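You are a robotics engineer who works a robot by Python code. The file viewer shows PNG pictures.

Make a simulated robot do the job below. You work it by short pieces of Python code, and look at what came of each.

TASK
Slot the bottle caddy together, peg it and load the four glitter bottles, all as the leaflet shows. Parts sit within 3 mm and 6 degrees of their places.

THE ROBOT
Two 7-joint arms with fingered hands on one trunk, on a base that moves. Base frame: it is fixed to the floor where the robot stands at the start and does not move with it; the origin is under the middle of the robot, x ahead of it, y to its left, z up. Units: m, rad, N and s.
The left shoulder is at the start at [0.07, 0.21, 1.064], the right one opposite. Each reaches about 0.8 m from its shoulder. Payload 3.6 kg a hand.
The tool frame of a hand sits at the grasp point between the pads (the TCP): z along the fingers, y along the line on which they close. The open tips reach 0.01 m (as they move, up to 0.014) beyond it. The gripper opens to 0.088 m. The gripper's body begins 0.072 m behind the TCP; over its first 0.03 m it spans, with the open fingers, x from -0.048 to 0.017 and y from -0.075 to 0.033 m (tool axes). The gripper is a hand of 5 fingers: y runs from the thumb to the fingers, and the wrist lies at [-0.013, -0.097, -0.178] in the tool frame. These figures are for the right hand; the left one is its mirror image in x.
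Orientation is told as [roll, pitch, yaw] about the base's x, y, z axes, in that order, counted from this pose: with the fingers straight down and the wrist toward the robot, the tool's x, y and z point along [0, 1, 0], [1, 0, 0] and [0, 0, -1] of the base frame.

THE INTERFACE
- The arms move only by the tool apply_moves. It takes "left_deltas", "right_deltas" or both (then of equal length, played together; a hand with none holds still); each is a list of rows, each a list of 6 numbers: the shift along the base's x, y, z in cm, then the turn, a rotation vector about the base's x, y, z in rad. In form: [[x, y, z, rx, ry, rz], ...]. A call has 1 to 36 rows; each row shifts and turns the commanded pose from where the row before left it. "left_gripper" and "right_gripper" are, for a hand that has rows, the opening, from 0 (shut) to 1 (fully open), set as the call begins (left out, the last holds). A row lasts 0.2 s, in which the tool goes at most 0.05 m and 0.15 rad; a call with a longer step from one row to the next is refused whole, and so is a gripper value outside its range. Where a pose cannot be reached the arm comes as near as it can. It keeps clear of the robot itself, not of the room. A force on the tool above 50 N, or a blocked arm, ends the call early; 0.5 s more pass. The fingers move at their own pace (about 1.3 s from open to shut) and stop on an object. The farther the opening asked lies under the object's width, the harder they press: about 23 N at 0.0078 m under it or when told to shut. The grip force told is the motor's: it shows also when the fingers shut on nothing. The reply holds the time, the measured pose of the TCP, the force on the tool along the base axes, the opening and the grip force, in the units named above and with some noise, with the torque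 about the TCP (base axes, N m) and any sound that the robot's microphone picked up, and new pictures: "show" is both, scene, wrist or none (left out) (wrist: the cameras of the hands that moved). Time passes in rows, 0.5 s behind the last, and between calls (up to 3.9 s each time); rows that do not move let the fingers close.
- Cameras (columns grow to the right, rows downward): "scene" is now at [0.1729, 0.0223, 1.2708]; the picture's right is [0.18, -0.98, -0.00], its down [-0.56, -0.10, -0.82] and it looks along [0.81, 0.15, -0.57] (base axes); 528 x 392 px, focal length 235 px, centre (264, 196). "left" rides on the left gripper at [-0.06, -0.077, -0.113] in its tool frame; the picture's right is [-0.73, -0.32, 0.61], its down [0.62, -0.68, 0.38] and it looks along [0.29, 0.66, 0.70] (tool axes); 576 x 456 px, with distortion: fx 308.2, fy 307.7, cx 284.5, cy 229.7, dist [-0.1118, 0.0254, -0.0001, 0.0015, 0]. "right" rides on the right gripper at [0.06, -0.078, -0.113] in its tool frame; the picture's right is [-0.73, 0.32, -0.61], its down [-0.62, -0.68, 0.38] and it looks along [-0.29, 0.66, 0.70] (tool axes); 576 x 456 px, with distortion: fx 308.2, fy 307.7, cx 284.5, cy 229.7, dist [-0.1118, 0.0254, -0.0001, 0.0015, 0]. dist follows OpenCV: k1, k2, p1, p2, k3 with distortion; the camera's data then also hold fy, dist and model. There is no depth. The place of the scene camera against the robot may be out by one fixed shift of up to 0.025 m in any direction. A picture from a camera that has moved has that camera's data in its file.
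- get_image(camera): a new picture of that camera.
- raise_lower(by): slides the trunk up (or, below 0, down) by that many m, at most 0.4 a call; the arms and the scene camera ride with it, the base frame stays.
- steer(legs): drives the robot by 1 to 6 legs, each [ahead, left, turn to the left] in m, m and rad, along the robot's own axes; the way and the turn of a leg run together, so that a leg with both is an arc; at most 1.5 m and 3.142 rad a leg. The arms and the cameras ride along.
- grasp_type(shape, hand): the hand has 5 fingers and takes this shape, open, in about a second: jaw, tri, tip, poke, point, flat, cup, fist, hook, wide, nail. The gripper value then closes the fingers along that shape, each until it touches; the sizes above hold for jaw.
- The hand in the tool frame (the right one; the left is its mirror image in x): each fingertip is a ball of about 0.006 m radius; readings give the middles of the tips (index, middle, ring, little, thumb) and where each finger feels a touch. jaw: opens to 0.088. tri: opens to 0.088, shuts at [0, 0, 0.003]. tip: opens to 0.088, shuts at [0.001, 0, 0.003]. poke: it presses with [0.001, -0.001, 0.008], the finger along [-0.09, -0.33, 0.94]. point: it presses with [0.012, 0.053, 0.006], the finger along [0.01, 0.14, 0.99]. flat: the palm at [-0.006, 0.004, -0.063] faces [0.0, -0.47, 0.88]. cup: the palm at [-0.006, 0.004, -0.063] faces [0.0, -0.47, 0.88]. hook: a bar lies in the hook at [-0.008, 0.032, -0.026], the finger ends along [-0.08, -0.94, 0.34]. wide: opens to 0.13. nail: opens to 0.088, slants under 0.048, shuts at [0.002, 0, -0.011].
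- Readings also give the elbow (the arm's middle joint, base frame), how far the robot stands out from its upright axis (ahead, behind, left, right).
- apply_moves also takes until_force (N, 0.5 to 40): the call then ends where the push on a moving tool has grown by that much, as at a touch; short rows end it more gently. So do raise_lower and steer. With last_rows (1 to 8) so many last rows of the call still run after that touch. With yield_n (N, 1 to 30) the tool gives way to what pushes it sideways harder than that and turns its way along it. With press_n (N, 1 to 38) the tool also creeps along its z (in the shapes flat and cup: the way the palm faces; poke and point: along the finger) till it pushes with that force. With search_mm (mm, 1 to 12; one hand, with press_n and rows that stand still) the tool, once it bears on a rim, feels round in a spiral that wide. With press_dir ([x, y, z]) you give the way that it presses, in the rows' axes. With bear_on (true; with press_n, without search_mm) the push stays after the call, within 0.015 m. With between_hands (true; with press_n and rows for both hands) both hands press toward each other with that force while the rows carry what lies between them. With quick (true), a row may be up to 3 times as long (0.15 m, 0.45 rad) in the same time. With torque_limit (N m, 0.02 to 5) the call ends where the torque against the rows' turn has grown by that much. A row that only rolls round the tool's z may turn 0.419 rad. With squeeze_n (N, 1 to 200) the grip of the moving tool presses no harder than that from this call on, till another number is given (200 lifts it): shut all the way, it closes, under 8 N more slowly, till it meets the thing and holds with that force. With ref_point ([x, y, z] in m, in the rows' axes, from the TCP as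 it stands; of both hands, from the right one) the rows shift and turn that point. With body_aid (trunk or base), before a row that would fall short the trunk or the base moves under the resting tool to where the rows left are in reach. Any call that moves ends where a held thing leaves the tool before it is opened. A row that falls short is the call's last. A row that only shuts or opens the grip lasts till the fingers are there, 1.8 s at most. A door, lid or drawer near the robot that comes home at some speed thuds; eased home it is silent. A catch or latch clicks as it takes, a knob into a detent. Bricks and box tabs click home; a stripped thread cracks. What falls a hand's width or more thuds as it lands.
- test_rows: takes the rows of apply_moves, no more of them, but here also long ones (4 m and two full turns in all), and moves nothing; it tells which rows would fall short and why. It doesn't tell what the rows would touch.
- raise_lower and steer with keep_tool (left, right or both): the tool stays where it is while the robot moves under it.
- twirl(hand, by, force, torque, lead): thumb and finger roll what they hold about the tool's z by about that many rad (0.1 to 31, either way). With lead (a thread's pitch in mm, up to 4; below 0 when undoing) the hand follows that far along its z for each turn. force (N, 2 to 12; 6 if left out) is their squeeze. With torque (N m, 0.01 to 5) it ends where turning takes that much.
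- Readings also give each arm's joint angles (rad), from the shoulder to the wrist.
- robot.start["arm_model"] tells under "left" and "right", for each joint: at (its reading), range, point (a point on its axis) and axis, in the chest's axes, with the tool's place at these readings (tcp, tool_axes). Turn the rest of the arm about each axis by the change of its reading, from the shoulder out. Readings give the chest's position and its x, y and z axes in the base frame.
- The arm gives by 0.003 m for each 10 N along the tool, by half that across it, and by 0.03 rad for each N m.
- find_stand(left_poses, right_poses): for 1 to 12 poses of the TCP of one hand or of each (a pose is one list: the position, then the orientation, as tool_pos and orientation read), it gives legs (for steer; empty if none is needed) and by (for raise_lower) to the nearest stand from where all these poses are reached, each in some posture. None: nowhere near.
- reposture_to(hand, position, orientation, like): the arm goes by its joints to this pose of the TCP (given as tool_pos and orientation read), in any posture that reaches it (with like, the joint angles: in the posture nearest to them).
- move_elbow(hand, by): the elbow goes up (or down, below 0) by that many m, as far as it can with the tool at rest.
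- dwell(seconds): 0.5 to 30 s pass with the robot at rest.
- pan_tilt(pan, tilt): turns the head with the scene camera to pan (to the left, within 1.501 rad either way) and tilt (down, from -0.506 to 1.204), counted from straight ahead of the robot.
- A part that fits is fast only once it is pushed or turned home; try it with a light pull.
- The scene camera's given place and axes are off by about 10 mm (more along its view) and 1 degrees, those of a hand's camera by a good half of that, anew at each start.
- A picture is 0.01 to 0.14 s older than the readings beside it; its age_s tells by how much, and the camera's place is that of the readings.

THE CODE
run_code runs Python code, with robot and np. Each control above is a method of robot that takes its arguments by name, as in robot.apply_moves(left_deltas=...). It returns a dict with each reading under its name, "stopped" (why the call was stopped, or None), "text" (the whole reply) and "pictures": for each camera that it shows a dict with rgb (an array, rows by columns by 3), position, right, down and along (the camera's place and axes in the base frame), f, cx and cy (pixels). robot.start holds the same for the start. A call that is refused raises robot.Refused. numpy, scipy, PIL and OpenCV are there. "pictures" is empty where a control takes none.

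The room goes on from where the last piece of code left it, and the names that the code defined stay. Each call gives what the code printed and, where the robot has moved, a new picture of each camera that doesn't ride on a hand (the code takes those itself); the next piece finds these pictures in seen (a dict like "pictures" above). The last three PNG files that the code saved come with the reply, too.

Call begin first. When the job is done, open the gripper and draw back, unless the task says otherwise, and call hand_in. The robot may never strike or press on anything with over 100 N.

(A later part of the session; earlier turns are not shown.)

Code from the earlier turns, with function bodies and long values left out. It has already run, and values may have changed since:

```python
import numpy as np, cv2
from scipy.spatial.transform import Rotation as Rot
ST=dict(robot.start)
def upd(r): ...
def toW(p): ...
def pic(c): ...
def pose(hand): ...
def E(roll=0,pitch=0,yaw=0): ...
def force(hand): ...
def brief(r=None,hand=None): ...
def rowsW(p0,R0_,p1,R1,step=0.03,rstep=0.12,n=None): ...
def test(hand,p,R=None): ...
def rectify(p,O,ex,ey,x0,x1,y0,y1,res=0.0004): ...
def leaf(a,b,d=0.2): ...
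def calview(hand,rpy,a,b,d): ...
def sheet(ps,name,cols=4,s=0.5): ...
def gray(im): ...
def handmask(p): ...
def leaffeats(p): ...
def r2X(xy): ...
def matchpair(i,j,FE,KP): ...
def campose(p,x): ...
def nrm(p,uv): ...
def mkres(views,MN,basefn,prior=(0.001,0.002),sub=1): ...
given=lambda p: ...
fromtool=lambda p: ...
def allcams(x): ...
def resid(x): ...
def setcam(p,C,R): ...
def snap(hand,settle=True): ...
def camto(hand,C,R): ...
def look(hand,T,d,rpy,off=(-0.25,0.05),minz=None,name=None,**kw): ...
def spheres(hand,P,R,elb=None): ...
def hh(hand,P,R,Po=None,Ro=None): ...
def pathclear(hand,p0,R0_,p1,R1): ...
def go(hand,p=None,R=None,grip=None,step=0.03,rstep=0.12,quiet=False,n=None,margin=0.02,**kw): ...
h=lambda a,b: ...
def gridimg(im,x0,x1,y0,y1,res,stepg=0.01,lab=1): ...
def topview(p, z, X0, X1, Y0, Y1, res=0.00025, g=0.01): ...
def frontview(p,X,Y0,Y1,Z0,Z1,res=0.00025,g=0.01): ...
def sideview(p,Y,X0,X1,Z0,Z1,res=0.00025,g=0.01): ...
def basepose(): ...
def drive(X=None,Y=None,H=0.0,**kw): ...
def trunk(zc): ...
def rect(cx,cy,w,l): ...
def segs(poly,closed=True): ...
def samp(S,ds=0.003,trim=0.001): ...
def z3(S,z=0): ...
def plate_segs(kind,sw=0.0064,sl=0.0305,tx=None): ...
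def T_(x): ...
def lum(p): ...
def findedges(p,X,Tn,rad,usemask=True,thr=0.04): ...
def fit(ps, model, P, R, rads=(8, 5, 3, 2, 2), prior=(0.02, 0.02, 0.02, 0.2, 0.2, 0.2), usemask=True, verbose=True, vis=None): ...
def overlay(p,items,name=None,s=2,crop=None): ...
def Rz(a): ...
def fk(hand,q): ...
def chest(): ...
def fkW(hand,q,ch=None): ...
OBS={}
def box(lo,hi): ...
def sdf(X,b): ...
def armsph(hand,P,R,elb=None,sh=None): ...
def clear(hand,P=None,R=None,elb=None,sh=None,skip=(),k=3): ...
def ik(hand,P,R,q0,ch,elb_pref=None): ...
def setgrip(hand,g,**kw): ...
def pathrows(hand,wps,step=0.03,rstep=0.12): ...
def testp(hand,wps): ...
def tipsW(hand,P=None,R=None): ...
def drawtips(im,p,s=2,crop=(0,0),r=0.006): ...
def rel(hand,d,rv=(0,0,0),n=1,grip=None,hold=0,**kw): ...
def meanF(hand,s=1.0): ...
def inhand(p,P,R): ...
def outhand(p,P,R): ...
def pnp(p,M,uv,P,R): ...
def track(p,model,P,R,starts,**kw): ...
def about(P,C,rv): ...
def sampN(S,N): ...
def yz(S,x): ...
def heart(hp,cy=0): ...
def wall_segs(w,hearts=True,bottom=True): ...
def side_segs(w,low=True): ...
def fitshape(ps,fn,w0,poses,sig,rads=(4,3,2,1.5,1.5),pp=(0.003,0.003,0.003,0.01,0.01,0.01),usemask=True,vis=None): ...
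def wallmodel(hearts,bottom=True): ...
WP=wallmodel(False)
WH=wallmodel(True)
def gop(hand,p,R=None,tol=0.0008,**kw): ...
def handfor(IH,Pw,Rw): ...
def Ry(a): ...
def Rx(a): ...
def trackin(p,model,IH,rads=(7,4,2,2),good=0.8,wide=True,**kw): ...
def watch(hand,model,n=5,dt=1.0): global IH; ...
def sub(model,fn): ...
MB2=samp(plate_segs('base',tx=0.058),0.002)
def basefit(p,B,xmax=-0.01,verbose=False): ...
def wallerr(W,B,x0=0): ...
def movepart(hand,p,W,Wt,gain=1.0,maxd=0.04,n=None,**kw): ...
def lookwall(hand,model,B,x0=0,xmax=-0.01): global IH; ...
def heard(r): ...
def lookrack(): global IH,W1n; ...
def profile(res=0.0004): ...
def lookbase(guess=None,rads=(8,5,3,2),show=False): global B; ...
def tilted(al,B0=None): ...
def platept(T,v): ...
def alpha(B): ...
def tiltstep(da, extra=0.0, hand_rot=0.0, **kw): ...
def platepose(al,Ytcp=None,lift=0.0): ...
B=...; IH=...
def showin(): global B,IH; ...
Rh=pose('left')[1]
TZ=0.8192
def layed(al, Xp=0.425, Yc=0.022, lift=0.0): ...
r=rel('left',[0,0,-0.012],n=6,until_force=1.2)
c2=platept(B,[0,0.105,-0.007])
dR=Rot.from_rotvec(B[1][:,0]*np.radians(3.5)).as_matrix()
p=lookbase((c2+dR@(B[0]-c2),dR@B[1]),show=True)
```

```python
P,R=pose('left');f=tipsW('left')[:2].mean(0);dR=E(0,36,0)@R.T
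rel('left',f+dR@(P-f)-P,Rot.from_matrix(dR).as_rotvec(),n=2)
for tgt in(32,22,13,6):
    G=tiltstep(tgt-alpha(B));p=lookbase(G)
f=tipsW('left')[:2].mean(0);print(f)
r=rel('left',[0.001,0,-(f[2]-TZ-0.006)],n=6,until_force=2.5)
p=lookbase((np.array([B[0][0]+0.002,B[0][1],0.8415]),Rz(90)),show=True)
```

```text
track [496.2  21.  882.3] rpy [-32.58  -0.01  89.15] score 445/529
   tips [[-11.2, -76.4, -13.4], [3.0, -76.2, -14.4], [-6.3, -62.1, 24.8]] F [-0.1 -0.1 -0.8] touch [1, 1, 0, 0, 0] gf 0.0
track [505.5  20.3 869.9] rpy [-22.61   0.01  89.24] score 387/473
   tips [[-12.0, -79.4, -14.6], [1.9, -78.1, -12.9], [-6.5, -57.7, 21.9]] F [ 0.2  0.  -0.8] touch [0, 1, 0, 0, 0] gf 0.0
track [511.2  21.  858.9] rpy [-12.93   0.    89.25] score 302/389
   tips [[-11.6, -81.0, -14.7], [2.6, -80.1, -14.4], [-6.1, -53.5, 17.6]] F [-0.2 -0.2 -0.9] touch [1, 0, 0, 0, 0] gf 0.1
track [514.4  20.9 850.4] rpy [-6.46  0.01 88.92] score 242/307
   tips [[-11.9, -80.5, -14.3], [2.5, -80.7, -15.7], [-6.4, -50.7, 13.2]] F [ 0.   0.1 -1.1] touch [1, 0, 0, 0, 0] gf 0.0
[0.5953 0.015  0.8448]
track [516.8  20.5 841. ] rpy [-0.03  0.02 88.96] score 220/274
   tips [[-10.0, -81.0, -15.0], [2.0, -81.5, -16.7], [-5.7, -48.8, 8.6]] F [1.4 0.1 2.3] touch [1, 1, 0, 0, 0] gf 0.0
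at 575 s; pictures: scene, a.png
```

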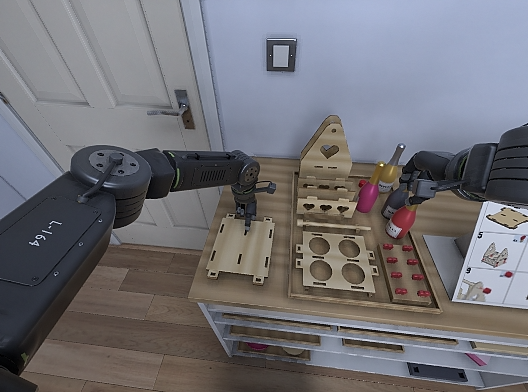

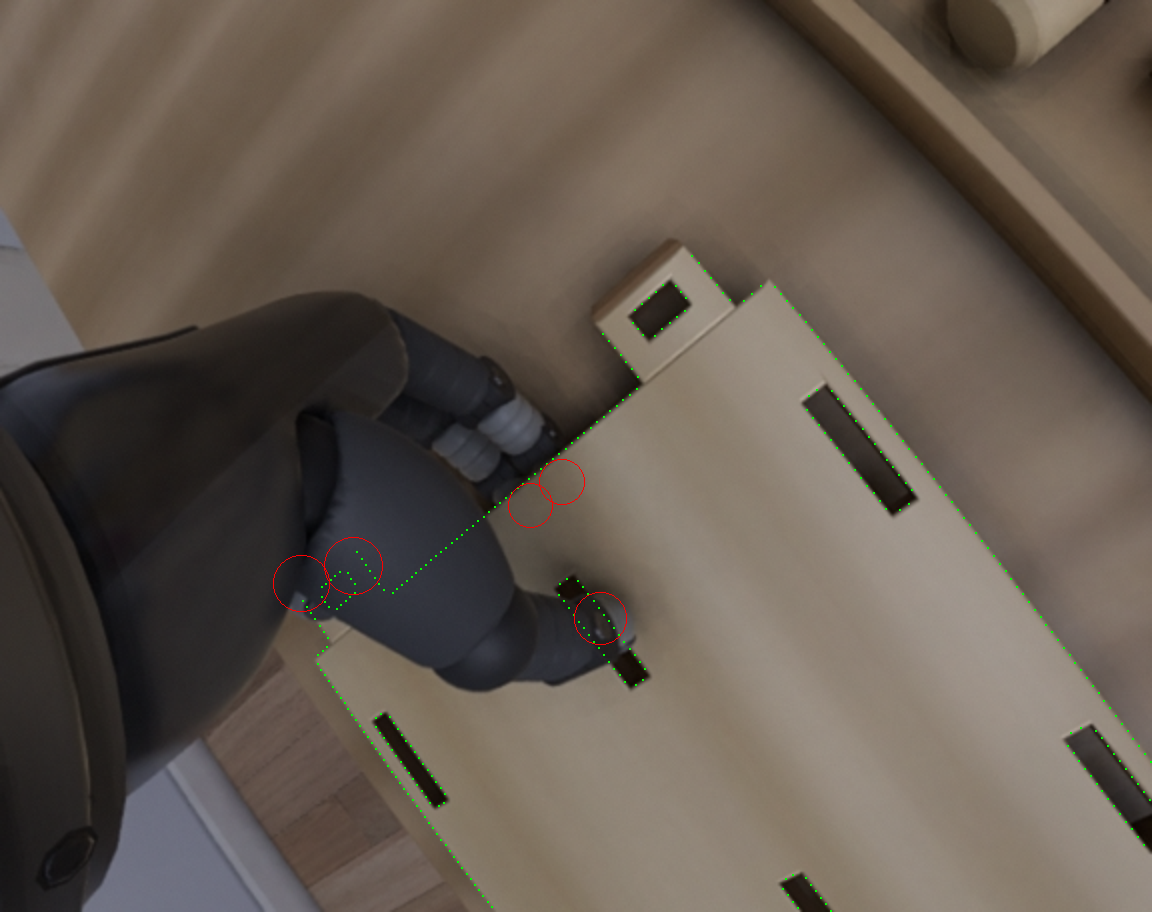

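```python
rel('left',[0.002,0,0.0008]);rel('left',[0.022,0,0],n=5);rel('left',[0,0,0.04],n=4)
go('left',[0.56,0.08,0.99],E(0,15,0),quiet=True)
go('left',[0.48,0.10,0.99],E(0,10,0),quiet=True)
p=lookbase();LB1=p
topview(p,TZ,0.34,0.66,-0.16,0.16,0.00035).save('a.png')
```

```text
track [517.6  20.5 841.4] rpy [-0.07 -0.04 88.9 ] score 531/556
   tips [[72.5, 17.7, 141.2], [86.9, 17.8, 141.1], [78.7, 57.7, 150.1]] F [-0.3 -0.  -0.1] touch [1, 1, 0, 0, 0] gf 0.1
at 581 s; pictures: scene, a.png
```

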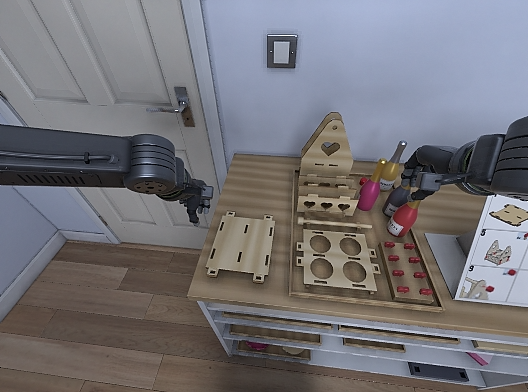

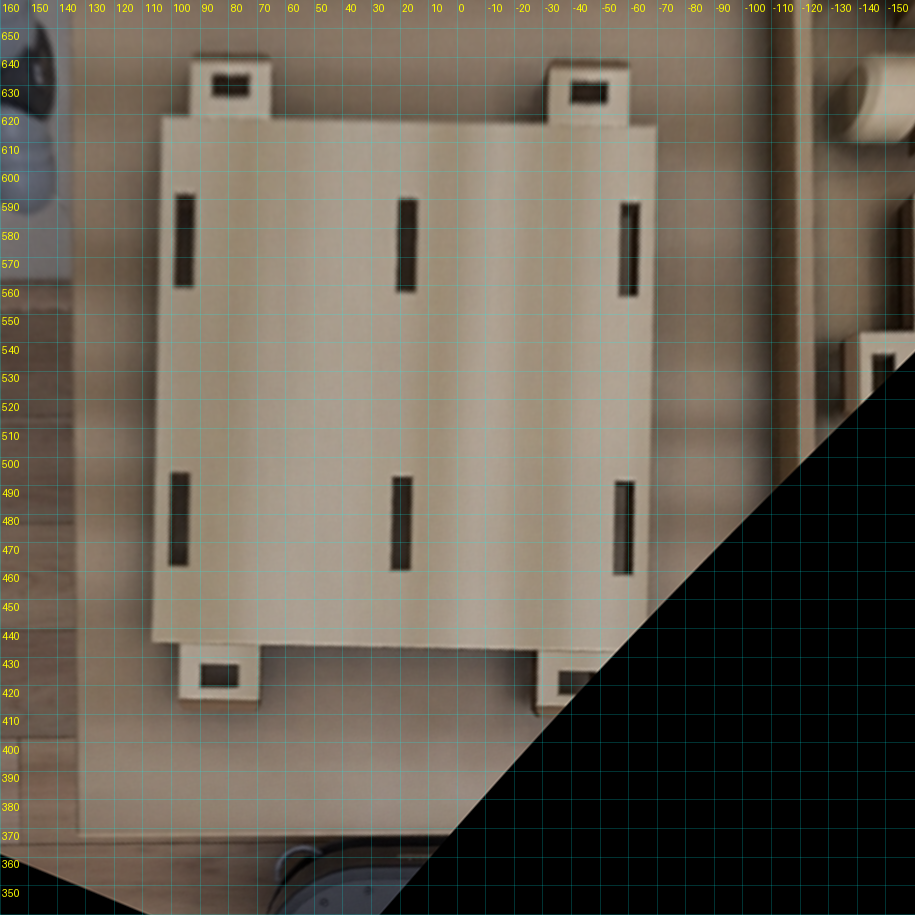

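```python
def upd(r):
    if 'time' in r:
        for k in('left_touch','right_touch'): ST.pop(k,None)
    for k,v in r.items():
        if k!='pictures': ST[k]=v
    return r
OBS['table']=box([0.368,-1.04,0],[0.96,0.133,TZ])
go('left',[0.45,0.30,1.08],E(0,0,0),quiet=True)
upd(robot.grasp_type(shape='tip',hand='right'));setgrip('right',0.52)
B=(np.array([0.5176,0.0205,0.8414]),Rz(88.9))
tabv=np.array([-0.058,0.096,-0.004+0.003])
def tabpose(c,yaw): return np.array([c[0],c[1],0.8414])+Rz(yaw)@tabv,E(0,0,yaw)
plan=[((0.5176,0.0205),88.9),((0.515,0.029),75),((0.51,0.03),45),((0.50,0.03),20),((0.495,0.03),0)]
P0,R0_=tabpose(*plan[0])
wps=[([0.43,-0.15,1.02],E(0,0,45)),(P0+[0,0,0.08],R0_),(P0,R0_)]+[tabpose(*q) for q in plan[1:]]
print(testp('right',wps))
```

```text
(20, 'every row is in reach')
at 587 s; pictures: scene
```

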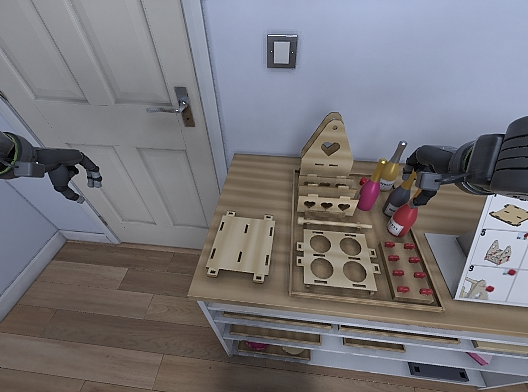

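```python
go('right',*wps[0],quiet=True);go('right',*wps[1],quiet=True);print(clear('right',k=2))
s=gop('right',P0+[0,0,0.02],R0_,step=0.015)
def lookB(hand,guess=None,show=False,starts=None,rads=(8,5,3,2),model=None):
    global B
    p=snap(hand);G=guess or B
    B=track(p,model or MB2,*G,starts or [(np.zeros(3),np.eye(3))],rads=rads)
    print('   tips',((tipsW(hand,p['tP'],p['tR'])[[0,1,4]]-B[0])@B[1]*1000).round(1).tolist(),'F',toW(ST[hand+'_mean force']).round(1),'touch',[int(t is not None) for t in ST.get(hand+'_touch',[])],'gf',ST[hand+'_gripper_force'])
    if show: drawtips(overlay(p,[(MB2,*B)]),p).save('a.png')
    return p
p=lookB('right')
r=rel('right',[0,0,-0.02],n=6,until_force=2.5);p=lookB('right')
setgrip('right',0,squeeze_n=15);p=lookB('right',show=True)
```

```text
[(0.117, 'rimL', 'palm'), (0.12, 'rimF', 'palm')]
gop err [ 0.7 -0.2 -0.1] [-0.1 -0.2  0.1]
track [518.3  20.1 842.5] rpy [-0.07  0.13 88.97] score 191/221
   tips [[-29.8, 95.9, 15.0], [-61.0, 88.4, 58.7], [-86.2, 96.4, 15.2]] F [0.1 0.1 0.1] touch [] gf 0.0
track [517.7  20.1 842.8] rpy [-0.05  0.04 89.01] score 169/203
   tips [[-30.2, 95.8, -5.0], [-61.5, 88.4, 38.7], [-86.6, 96.4, -4.8]] F [-0.3  0.6  0.3] touch [] gf 0.0
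track [517.4  19.4 843.1] rpy [ 0.12  0.06 89.24] score 181/221
   tips [[-41.6, 96.2, -5.4], [-60.3, 89.7, 44.2], [-73.5, 96.5, -4.7]] F [ 0.4 -0.5  0.1] touch [1, 0, 0, 0, 1] gf 15.3
at 599 s; pictures: scene, a.png
```

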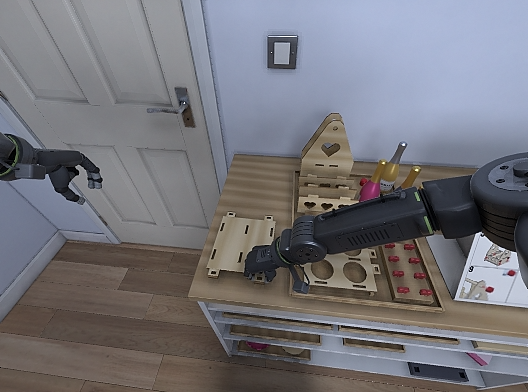

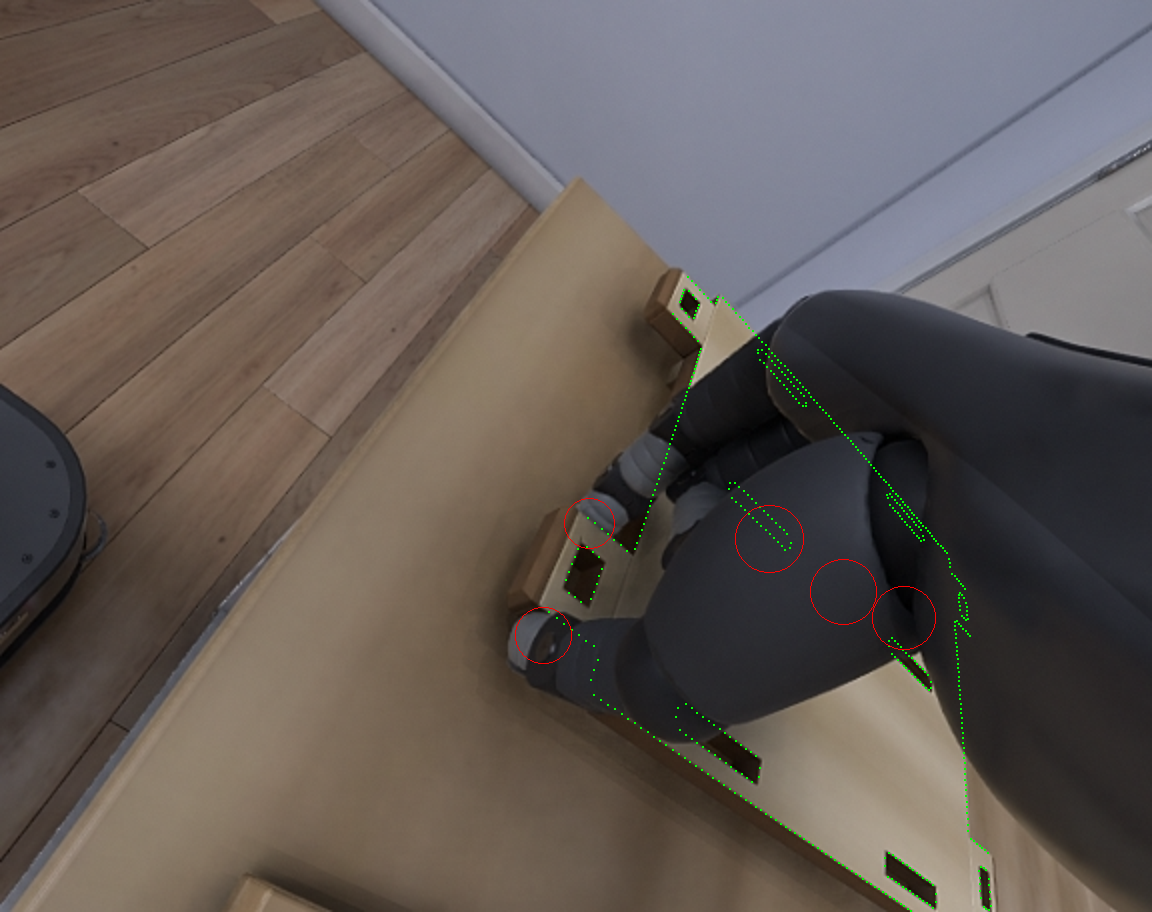

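```python
IH=inhand(p,*B)
def yawof(R): return Rot.from_matrix(R).as_euler('xyz',degrees=True)[2]
for c,yw in[((0.517,0.030),80),((0.514,0.031),65),((0.51,0.031),50),((0.505,0.031),35),((0.50,0.031),18),((0.495,0.031),0.5)]:
    dR=Rz(yw-yawof(B[1]));P,R=p['tP'],p['tR']
    d=np.r_[c,0]+dR@((P-B[0])*[1,1,0])-P*[1,1,0]
    r=rel('right',d,Rot.from_matrix(dR).as_rotvec(),n=6,until_force=6)
    p=snap('right');P0,R0_=outhand(p,*IH)
    B=track(p,MB2,P0,R0_,[about(P0,p['tP'],[0,0,a]) for a in(0,2,-2,4,6,-4)],rads=(8,5,3,2));IH=inhand(p,*B)
    print('   tips',((tipsW('right',p['tP'],p['tR'])[[0,4]]-B[0])@B[1]*1000).round(1).tolist(),'F',toW(ST['right_mean force']).round(1),clear('right',k=1))
    if r['stopped']:break
```

```text
track [515.2  32.2 842.8] rpy [ 0.52  0.13 81.02] score 186/227
   tips [[-41.5, 96.0, -5.3], [-73.4, 96.8, -4.6]] F [-0.2  0.2 -0.2] [(0.041, 'table', 'palm')]
track [513.2  42.7 842.6] rpy [ 0.02  0.1  71.36] score 192/236
   tips [[-41.5, 94.8, -5.2], [-74.5, 96.5, -4.4]] F [-0.2  0.6 -0.1] [(0.04, 'table', 'palm')]
track [509.2  24.8 843.6] rpy [ 0.16  0.42 46.75] score 193/232
   tips [[-41.8, 95.1, -5.1], [-75.2, 97.7, -4.5]] F [ 0.2  0.6 -0.5] [(0.042, 'table', 'palm')]
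track [505.6  34.5 842.2] rpy [-0.02  0.35 36.54] score 193/226
   tips [[-41.7, 94.8, -5.2], [-74.7, 96.8, -4.9]] F [0.1 0.7 0.2] [(0.041, 'table', 'palm')]
track [497.1  30.4 842.5] rpy [-0.02  0.11 16.41] score 213/244
   tips [[-41.6, 94.6, -5.2], [-74.0, 97.9, -4.6]] F [ 0.6  0.2 -0.2] [(0.04, 'table', 'palm')]
track [497.6  30.3 842.2] rpy [-0.05  0.06  2.76] score 224/252
   tips [[-41.6, 94.7, -5.0], [-74.0, 97.6, -4.3]] F [ 0.6 -0.1  0.1] [(0.04, 'table', 'palm')]
at 613 s; pictures: scene
```

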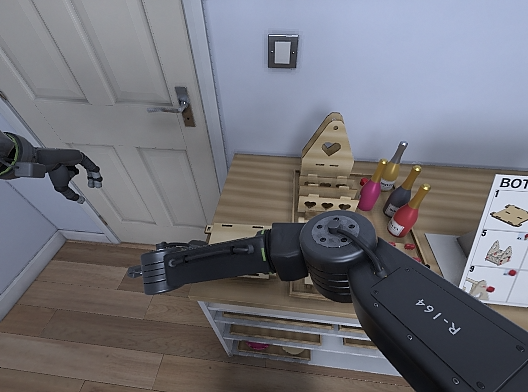

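```python
dR=Rz(-2.0);P=p['tP'];d=B[0]*[1,1,0]+dR@((P-B[0])*[1,1,0])-P*[1,1,0]
rel('right',d,Rot.from_matrix(dR).as_rotvec(),n=2,hold=1)
setgrip('right',0.5);rel('right',[0,0,0.05],n=4)
go('right',[0.43,-0.05,1.0],E(0,0,10),quiet=True)
go('right',[0.40,-0.36,1.12],E(0,-10,10),quiet=True)
go('left',[0.47,0.10,0.99],E(0,10,0),quiet=True)
p=lookB('left',(np.array([0.497,0.03,0.8414]),Rz(0.7)),show=True,starts=[(np.array([a,b,0]),Rz(c)) for a in(-.003,.003) for b in(-.003,.003) for c in(-1.5,1.5)])
```

```text
track [498.2  30.2 841.4] rpy [-0.01 -0.05  2.37] score 520/555
   tips [[-4.2, 62.5, 142.4], [-3.5, 76.9, 142.3], [-43.8, 70.7, 151.2]] F [ 0.1 -0.   0.1] touch [] gf 0.1
at 624 s; pictures: scene, a.png
```

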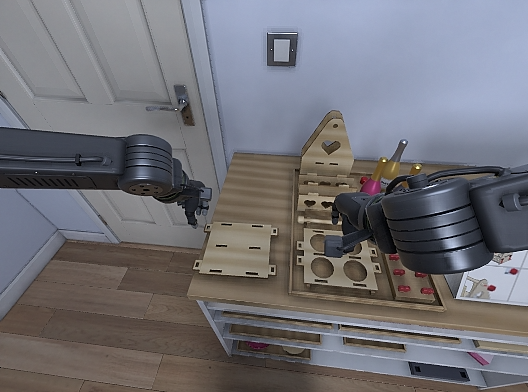

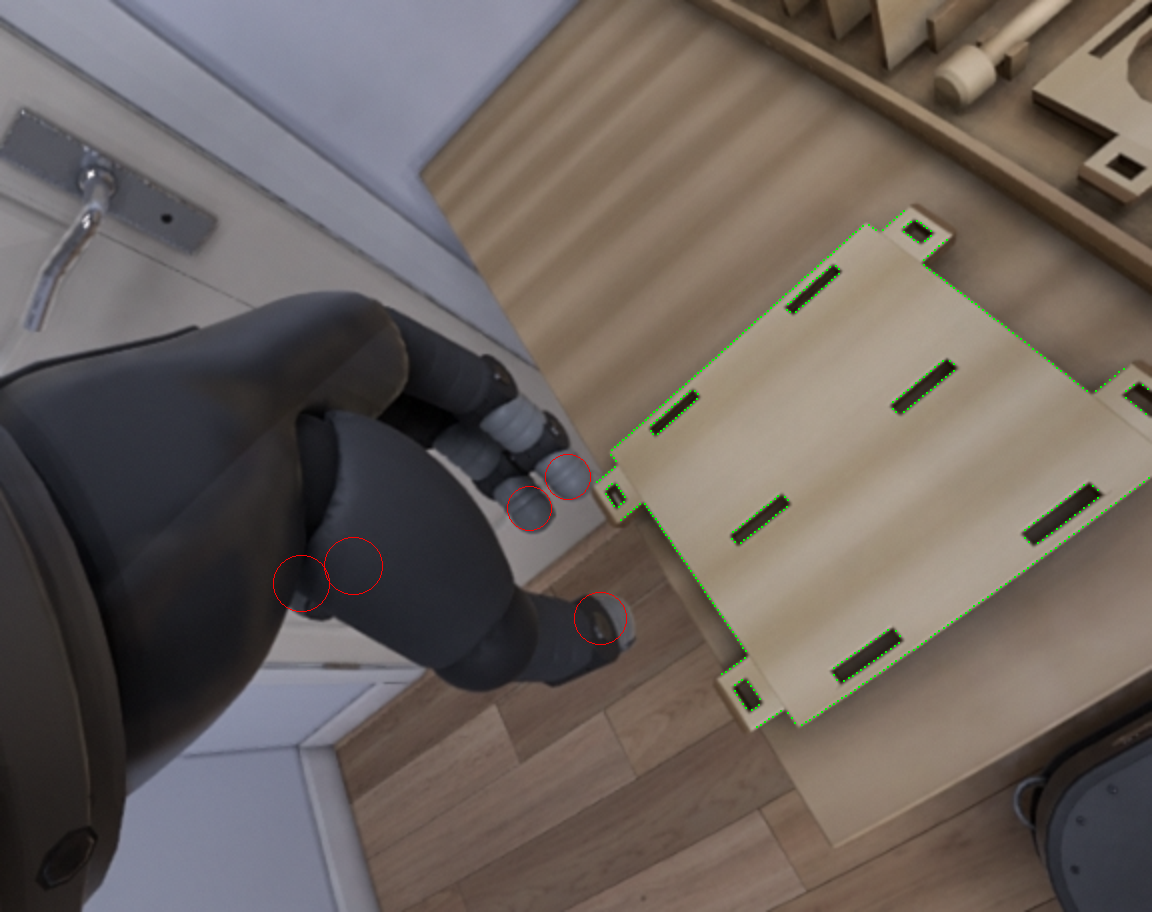

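```python
CB=(B[0].copy(),Rz(yawof(B[1])))
go('left',[0.42,0.32,1.05],E(0,-10,0),quiet=True)
drive(0.06,-0.03)
upd(robot.grasp_type(shape='tri',hand='right'));setgrip('right',0.22)
def fitc(p,model,P,R,rads=(4,3,2,2),prior=(0.003,0.003,0.001,0.003,0.02,0.01),**kw): return fit([p],model,P,R,rads=rads,prior=prior,**kw)
def pickwall(hand,W0,hearts,pitch=-4,depth=0.0075):
    global IH
    m0=wallmodel(hearts,False);m=wallmodel(hearts)
    Rg=Rz(yawof(W0[1]))@E(0,pitch,0);Pg=W0[0]+[0,0,0.07-depth]
    go(hand,Pg+[0,0,0.09],Rg,quiet=True);print(clear(hand,k=2))
    s=gop(hand,Pg+[0,0,0.03],Rg,step=0.015)
    W=fitc(s,m0,*W0)
    top=W[0]+W[1]@np.array([0,0,0.07-depth])
    r=rel(hand,top-s['tP'],n=8,until_force=2.5)
    p=snap(hand);W=fitc(p,m0,*W)
    print('   tips',((tipsW(hand,p['tP'],p['tR'])[[0,1,4]]-W[0])@W[1]*1000).round(1).tolist())
    if r['stopped']:return p,W
    setgrip(hand,0.0,squeeze_n=6);upd(robot.dwell(seconds=0.5));setgrip(hand,0.0,squeeze_n=9)
    p=snap(hand);W=fit([p],m0,*W,rads=(5,3,2,2));IH=inhand(p,*W)
    print('   tips',((tipsW(hand,p['tP'],p['tR'])[[0,1,4]]-W[0])@W[1]*1000).round(1).tolist(),[int(t is not None) for t in ST.get(hand+'_touch',[])])
    r=rel(hand,[0,0,0.03],n=6,until_force=5)
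    if r['stopped']:return p,W
    rel(hand,[0,0,0.075],n=5)
    p=snap(hand);W=trackin(p,m,IH);IH=inhand(p,*W)
    print('   tips',((tipsW(hand,p['tP'],p['tR'])[[0,1,4]]-W[0])@W[1]*1000).round(1).tolist(),'F',toW(ST[hand+'_mean force']).round(1))
    drawtips(overlay(p,[(m,*W)]),p).save('a.png')
    return p,W
p,W=pickwall('right',(np.array([0.6545,-0.2086,0.8327]),Rz(0.5)),True)
```

```text
base [ 0.0574 -0.0334  0.0048] None
[(0.078, 'pinkn', 'palm'), (0.094, 's1t', 'palm')]
gop err [-0.4  0.6  0.1] [-0.   0.1  0.3]
fit [ 654.  -209.   833.1] rpy [-0.08  0.17  0.48] n 289 inl 279 med 0.11
fit [ 655.3 -209.1  833.4] rpy [-0.13  0.19  0.4 ] n 257 inl 246 med 0.12
   tips [[15.8, 7.0, 61.3], [16.5, -6.8, 60.5], [-15.9, 0.3, 59.7]]
fit [ 655.3 -209.6  833.5] rpy [-0.12 -0.21  0.9 ] n 273 inl 261 med 0.13
   tips [[6.9, 7.9, 59.8], [6.4, -7.5, 59.7], [-6.7, 0.5, 60.3]] [1, 1, 0, 0, 1]
in-hand [ 654.5 -208.4  936.9] rpy [ 0.11 -0.55  2.36] score 239/305
   tips [[7.2, 7.7, 59.8], [6.3, -7.6, 59.8], [-6.6, 0.8, 60.4]] F [-0.2 -0.1 -0.2]
at 647 s; pictures: scene, a.png
```

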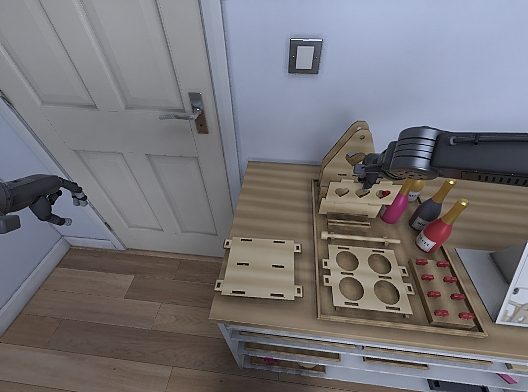

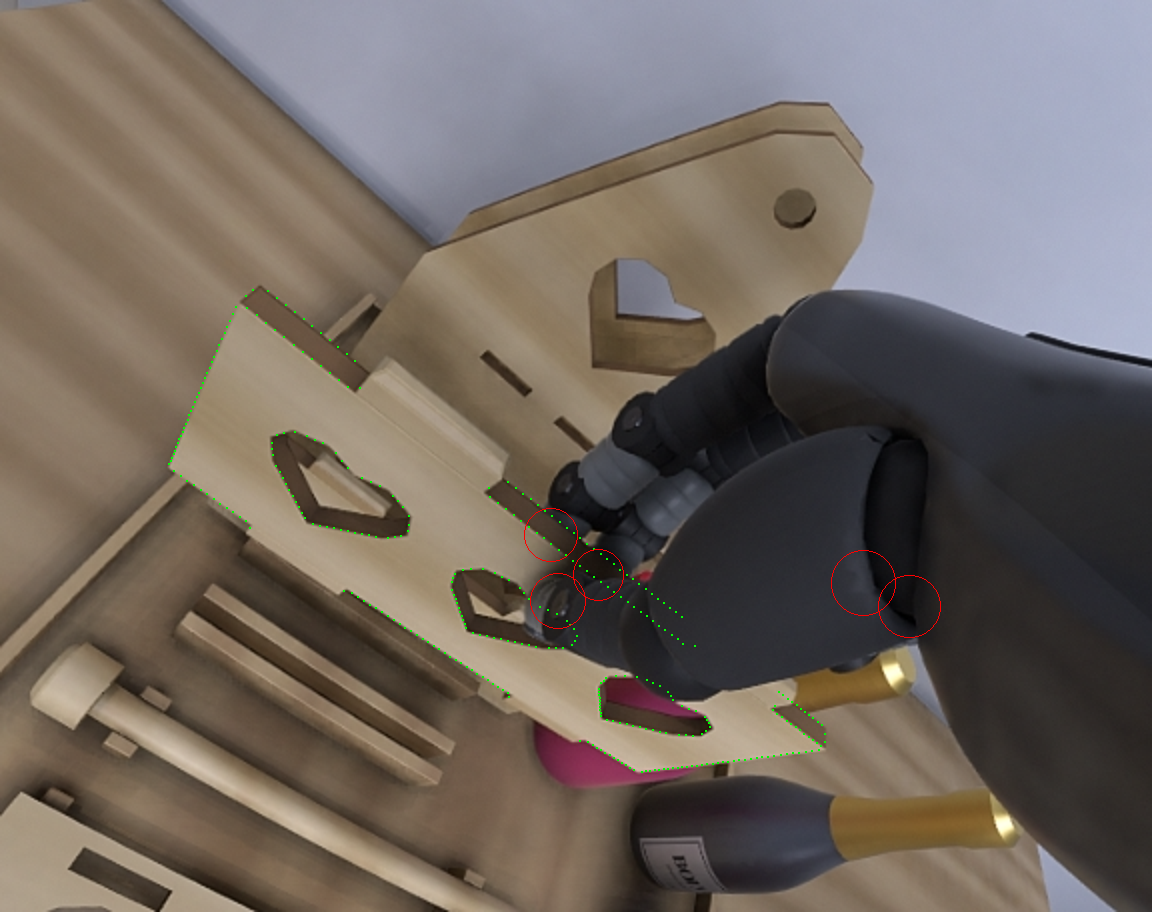

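```python
del OBS['w1']
def placewall(hand,model,x0,first=True):
    global B
    T=CB[0]+CB[1]@np.array([x0,0,0]);xm=x0-0.006
    if first:
        Ph,Rh=handfor(IH,T+[0,0,0.10],CB[1]);print(test(hand,Ph,Rh)[:80]);go(hand,Ph,Rh,quiet=True)
        go(hand,*handfor(IH,T+[0,0,0.04],CB[1]),step=0.015,quiet=True)
        B=CB
    for it in range(10):
        p,W,B=lookwall(hand,model,B,x0,xm);e=wallerr(W,B,x0);hh_=e[:,2].mean()
        if np.abs(e[:,:2]).max()<0.9 and hh_<6.5 and abs(e[0,2]-e[1,2])<1.2:
            r=rel(hand,B[1]@np.array([-e[:,0].mean()/1000,-e[:,1].mean()/1000,0])*0.7-[0,0,(hh_+5.2)/1000],n=5,until_force=2.5)
            p,W,B=lookwall(hand,model,B,x0,xm);e=wallerr(W,B,x0)
            if e[:,2].max()<-3: return p,W
            print('not in');rel(hand,[0,0,0.006],n=2);continue
        hgt=0.02 if hh_>22 else 0.0105
        movepart(hand,p,W,(B[0]+B[1]@np.array([x0,0,hgt]),B[1]))
    raise Exception('no insert')
def seatwall(hand,model,x0,p,W):
    global B
    xm=x0-0.006
    movepart(hand,p,W,(W[0],B[1]))
    r=rel(hand,[0,0,-0.004],n=4,until_force=3)
    p,W,B=lookwall(hand,model,B,x0,xm);e=wallerr(W,B,x0);rr=Rot.from_matrix(B[1].T@W[1]).as_euler('xyz',degrees=True)
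    print('   rel',rr.round(1))
    return p,W,e,rr
p,W=placewall('right',WH,0.072)
p,W,e,rr=seatwall('right',WH,0.072,p,W)
overlay(p,[(WH,*W),(MB2,*B)],'a.png')
```

```text
every row is in reach
right fingertips at the last pose, as now bent (base frame
in-hand [571.5  35.8 880.2] rpy [-0.04 -0.17  2.65] score 220/273
   base [497.2  29.6 842.1] [ 0.02 -0.01  2.39] tabs L,R [[2.4, 3.2, 32.0], [2.8, 3.2, 32.1]] F [ 0.2 -0.  -0.1]
in-hand [571.1  31.8 862.2] rpy [-0.13 -0.25  2.12] score 226/285
   base [498.   30.1 841.6] [ 0.04 -0.01  2.37] tabs L,R [[1.4, -1.4, 14.5], [1.0, -1.4, 14.7]] F [-0.2  0.2 -1. ]
in-hand [569.5  32.7 852. ] rpy [-0.22 -0.05  2.65] score 231/290
   base [497.2  29.6 841.4] [ 0.04 -0.01  2.41] tabs L,R [[0.2, -0.0, 4.4], [0.6, -0.0, 4.8]] F [0.2 0.1 0.1]
in-hand [569.7  32.5 842.1] rpy [-0.4  -0.3   2.52] score 223/295
   base [497.4  29.3 842.1] [0.03 0.   2.38] tabs L,R [[0.2, 0.1, -6.3], [0.4, 0.1, -5.6]] F [-0.  -0.  -0.4]
  stop: stopped in row 4 (right hand): the force on the tool changed by as much as was asked; the commanded pose now lies on the row's line, as far along as the tool got
in-hand [569.1  33.  841.7] rpy [-0.19  0.12  2.3 ] score 216/288
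   base [497.1  30.4 842.1] [0.02 0.02 2.37] tabs L,R [[0.1, -0.4, -6.5], [0.0, -0.4, -6.2]] F [-0.   0.1  0.2]
   rel [-0.2  0.1 -0.1]
at 658 s; pictures: scene, a.png
```

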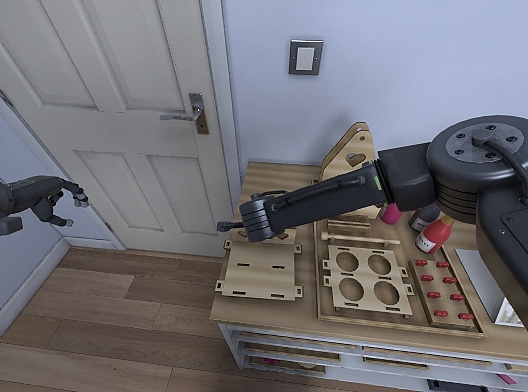

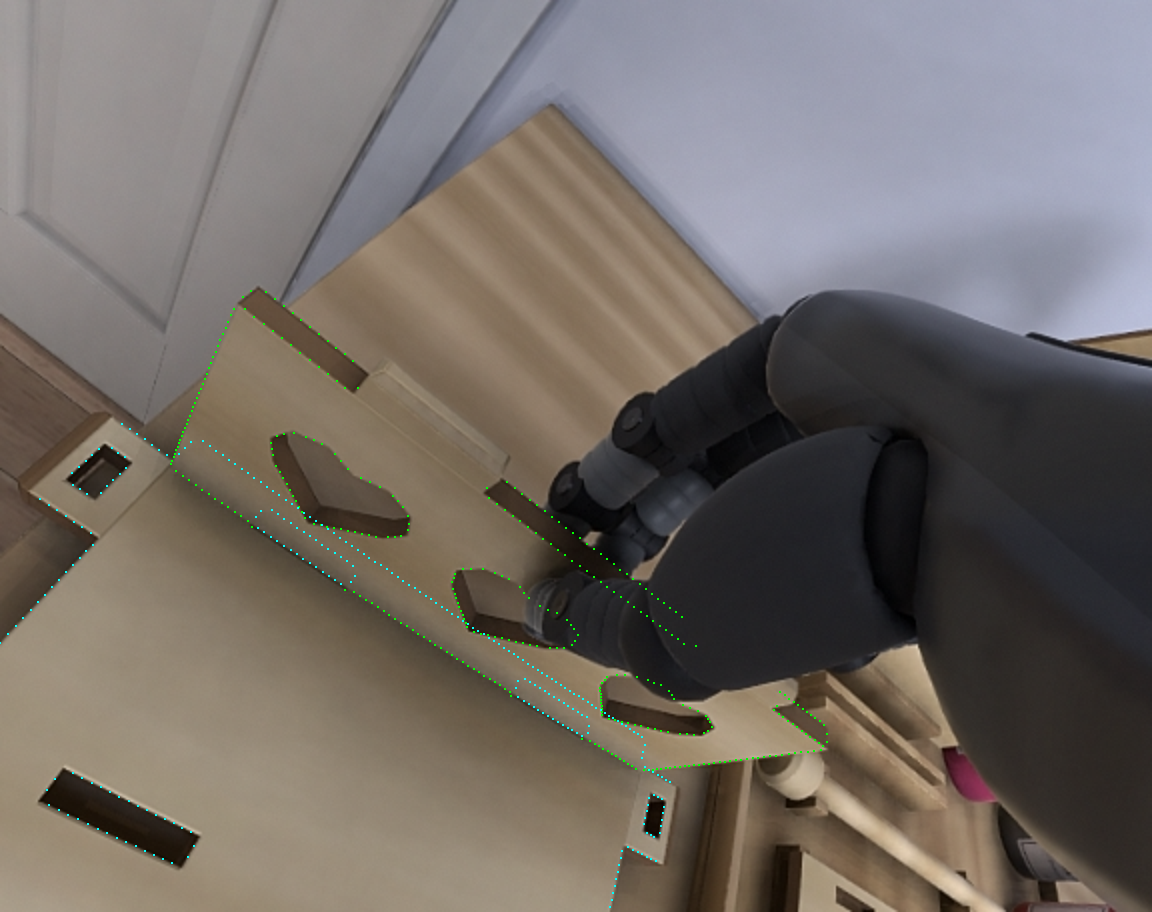

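```python
def release(hand,model,x0,W):
    setgrip(hand,0.22);rel(hand,[0,0,0.035],n=5)
    p=snap(hand);Wn=fit([p],model,*W,rads=(6,4,2,2));Bn=basefit(p,B,x0-0.006)
    print('   after',wallerr(Wn,Bn,x0).round(1).tolist(),Rot.from_matrix(Bn[1].T@Wn[1]).as_euler('xyz',degrees=True).round(1))
    rel(hand,[0,0,0.06],n=3)
release('right',WH,0.072,W)
p,W=pickwall('right',(np.array([0.6965,-0.2085,0.8327]),Rz(0.4)),False)
```

```text
fit [569.5  32.6 841.6] rpy [-0.11  0.12  2.34] n 327 inl 319 med 0.1
   after [[0.1, -0.5, -6.5], [0.1, -0.5, -6.3]] [-0.1  0.1 -0. ]
[(0.051, 's1t', 'palm'), (0.054, 's1m', 'palm')]
gop err [0.3 0.3 0.3] [ 0.1 -0.1  0. ]
fit [ 697.5 -208.8  833.2] rpy [-0.02  0.11  0.21] n 172 inl 149 med 0.09
fit [ 697.1 -208.9  832.9] rpy [-0.06  0.06  0.25] n 179 inl 170 med 0.09
   tips [[16.1, 7.2, 60.0], [15.0, -8.0, 60.7], [-14.9, 0.5, 59.5]]
fit [ 697.5 -209.7  833.2] rpy [-0.16  0.13  0.79] n 166 inl 160 med 0.09
   tips [[6.1, 6.4, 58.4], [6.8, -7.6, 60.8], [-6.6, 0.4, 59.5]] [1, 1, 0, 0, 1]
in-hand [ 695.8 -210.9  937.9] rpy [-0.37  0.11  3.4 ] score 170/194
   tips [[6.6, 6.5, 58.5], [6.7, -7.6, 60.9], [-6.9, -0.1, 59.0]] F [ 0.2  0.2 -0.3]
at 678 s; pictures: scene, a.png
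```

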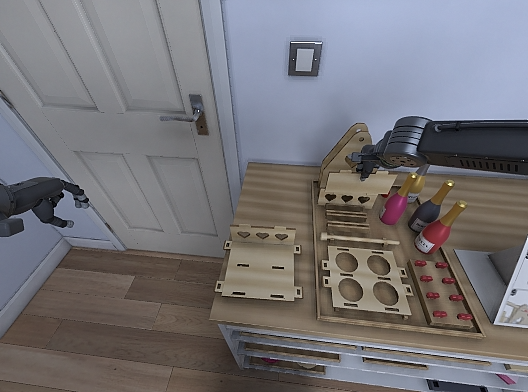

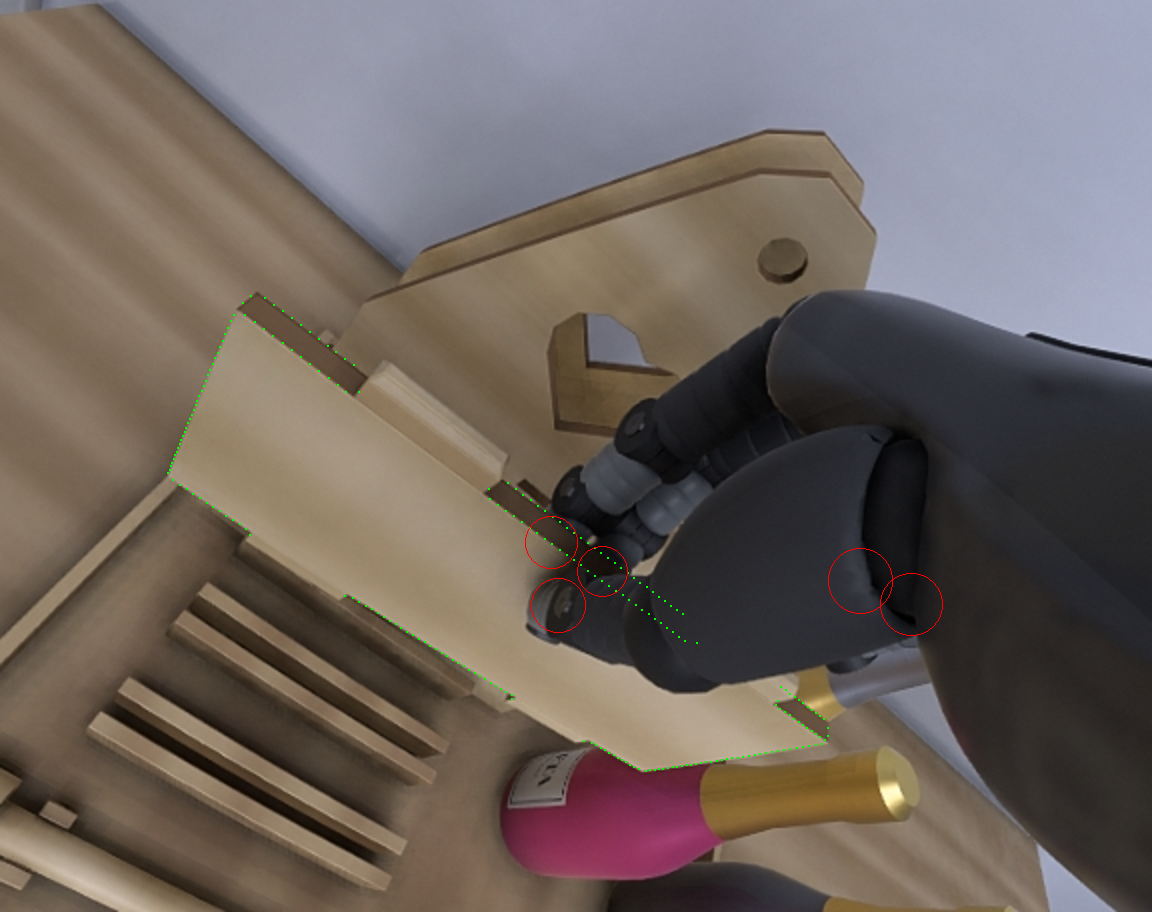

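```python
del OBS['w2']
rel('right',[0,0,0.02],n=2)
go('right',*handfor(IH,CB[0]+[0,0,0.12],CB[1]),quiet=True)
p,W=placewall('right',WP,0.0)
p,W,e,rr=seatwall('right',WP,0.0,p,W)
overlay(p,[(WP,*W),(MB2,*B)],'a.png',1.5)
```

```text
every row is in reach
right fingertips at the last pose, as now bent (base frame
in-hand [497.8  28.8 882.1] rpy [-0.37 -0.91  1.81] score 133/158
   base [497.4  29.4 841.9] [-0.02  0.01  2.3 ] tabs L,R [[0.8, -0.6, 34.0], [0.1, -0.6, 34.5]] F [-0.2 -0.3 -0.4]
in-hand [497.   30.4 861.8] rpy [-0.13 -0.17  2.32] score 156/178
   base [497.4  30.1 842. ] [-0.04  0.01  2.4 ] tabs L,R [[-0.3, 0.2, 13.7], [-0.4, 0.2, 13.8]] F [ 0.3 -0.4 -0.7]
in-hand [498.2  29.5 851.2] rpy [-0.19 -0.25  2.23] score 159/184
   base [498.   29.3 841.2] [-0.06  0.01  2.35] tabs L,R [[0.4, 0.1, 3.9], [0.2, 0.1, 4.1]] F [ 0.3 -0.3 -0.7]
in-hand [497.7  30.4 842.5] rpy [ 0.17 -0.53  2.26] score 158/184
   base [497.7  30.2 840.9] [-0.05  0.02  2.33] tabs L,R [[0.1, 0.2, -4.2], [0.0, 0.2, -4.6]] F [-0.1  0.  -0.4]
  stop: stopped in row 4 (right hand): the force on the tool changed by as much as was asked; the commanded pose now lies on the row's line, as far along as the tool got
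in-hand [498.1  29.7 841.7] rpy [-0.03 -0.18  2.03] score 155/185
   base [497.8  29.8 841.7] [-0.06  0.03  2.31] tabs L,R [[0.6, -0.1, -6.0], [0.1, -0.1, -6.1]] F [ 0.2  0.5 -0.2]
   rel [ 0.  -0.2 -0.3]
at 692 s; pictures: scene, a.png
```

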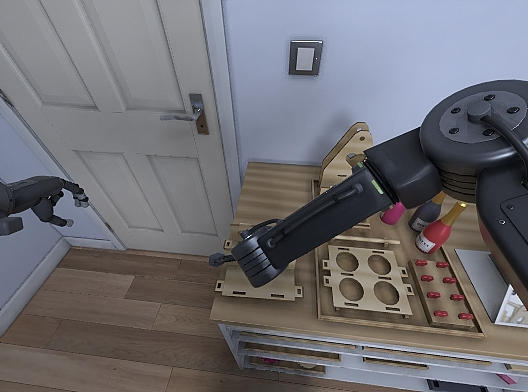

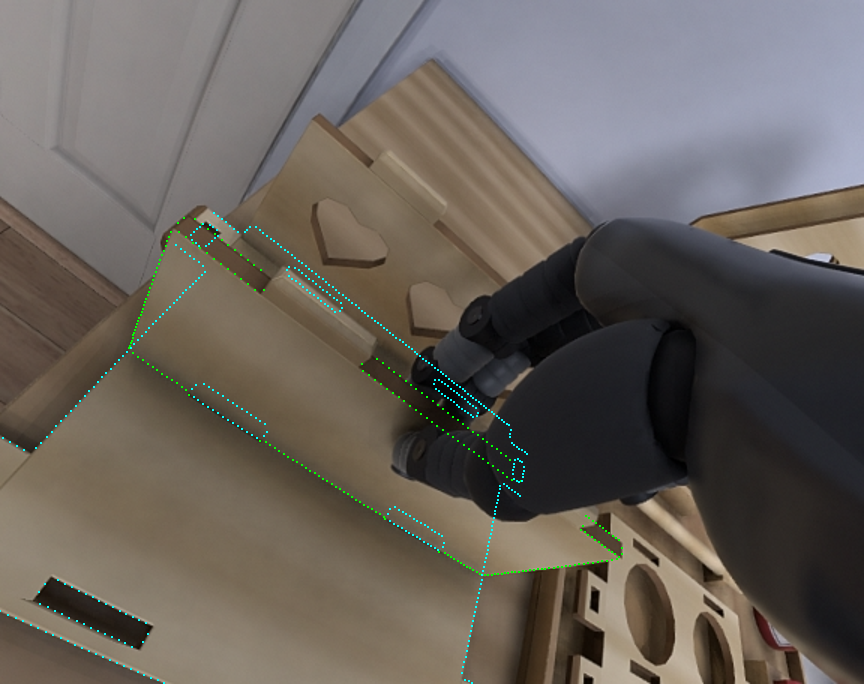

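```python
release('right',WP,0.0,W)
go('right',[0.66,-0.20,1.0],E(0,-10,0),grip=0.18,quiet=True)
p,W=pickwall('right',(np.array([0.7385,-0.208,0.8327]),Rz(0.55)),True,pitch=-10)
```

```text
fit [498.1  29.9 840.6] rpy [-0.12  0.02  2.12] n 195 inl 189 med 0.06
   after [[0.5, -0.1, -6.1], [0.1, -0.1, -6.0]] [-0.1 -0.  -0.2]
[(0.015, 's1t', 'palm'), (0.019, 's1m', 'palm')]
gop err [-0.1 -0.5 -0.8] [ 0.2 -0.1  0.2]
fit [ 738.5 -208.4  832.9] rpy [-0.1   2.91  0.51] n 300 inl 289 med 0.12
fit [ 738.8 -208.8  832.6] rpy [-0.11  2.98  0.43] n 279 inl 267 med 0.12
   tips [[14.3, 7.0, 62.4], [14.6, -7.4, 63.4], [-12.1, 0.3, 57.2]]
fit [ 738.6 -209.1  832.6] rpy [-0.09  2.78  0.59] n 293 inl 275 med 0.12
   tips [[6.5, 8.3, 61.1], [7.0, -8.2, 62.2], [-7.1, -0.2, 58.8]] [1, 1, 0, 0, 1]
in-hand [ 744.3 -204.7  939.3] rpy [ 0.92 -2.76  7.06] score 191/266
   tips [[6.3, 7.2, 60.3], [6.7, -8.1, 62.3], [-6.9, 0.3, 59.5]] F [ 0.3  0.1 -0.6]
at 717 s; pictures: scene, a.png
```

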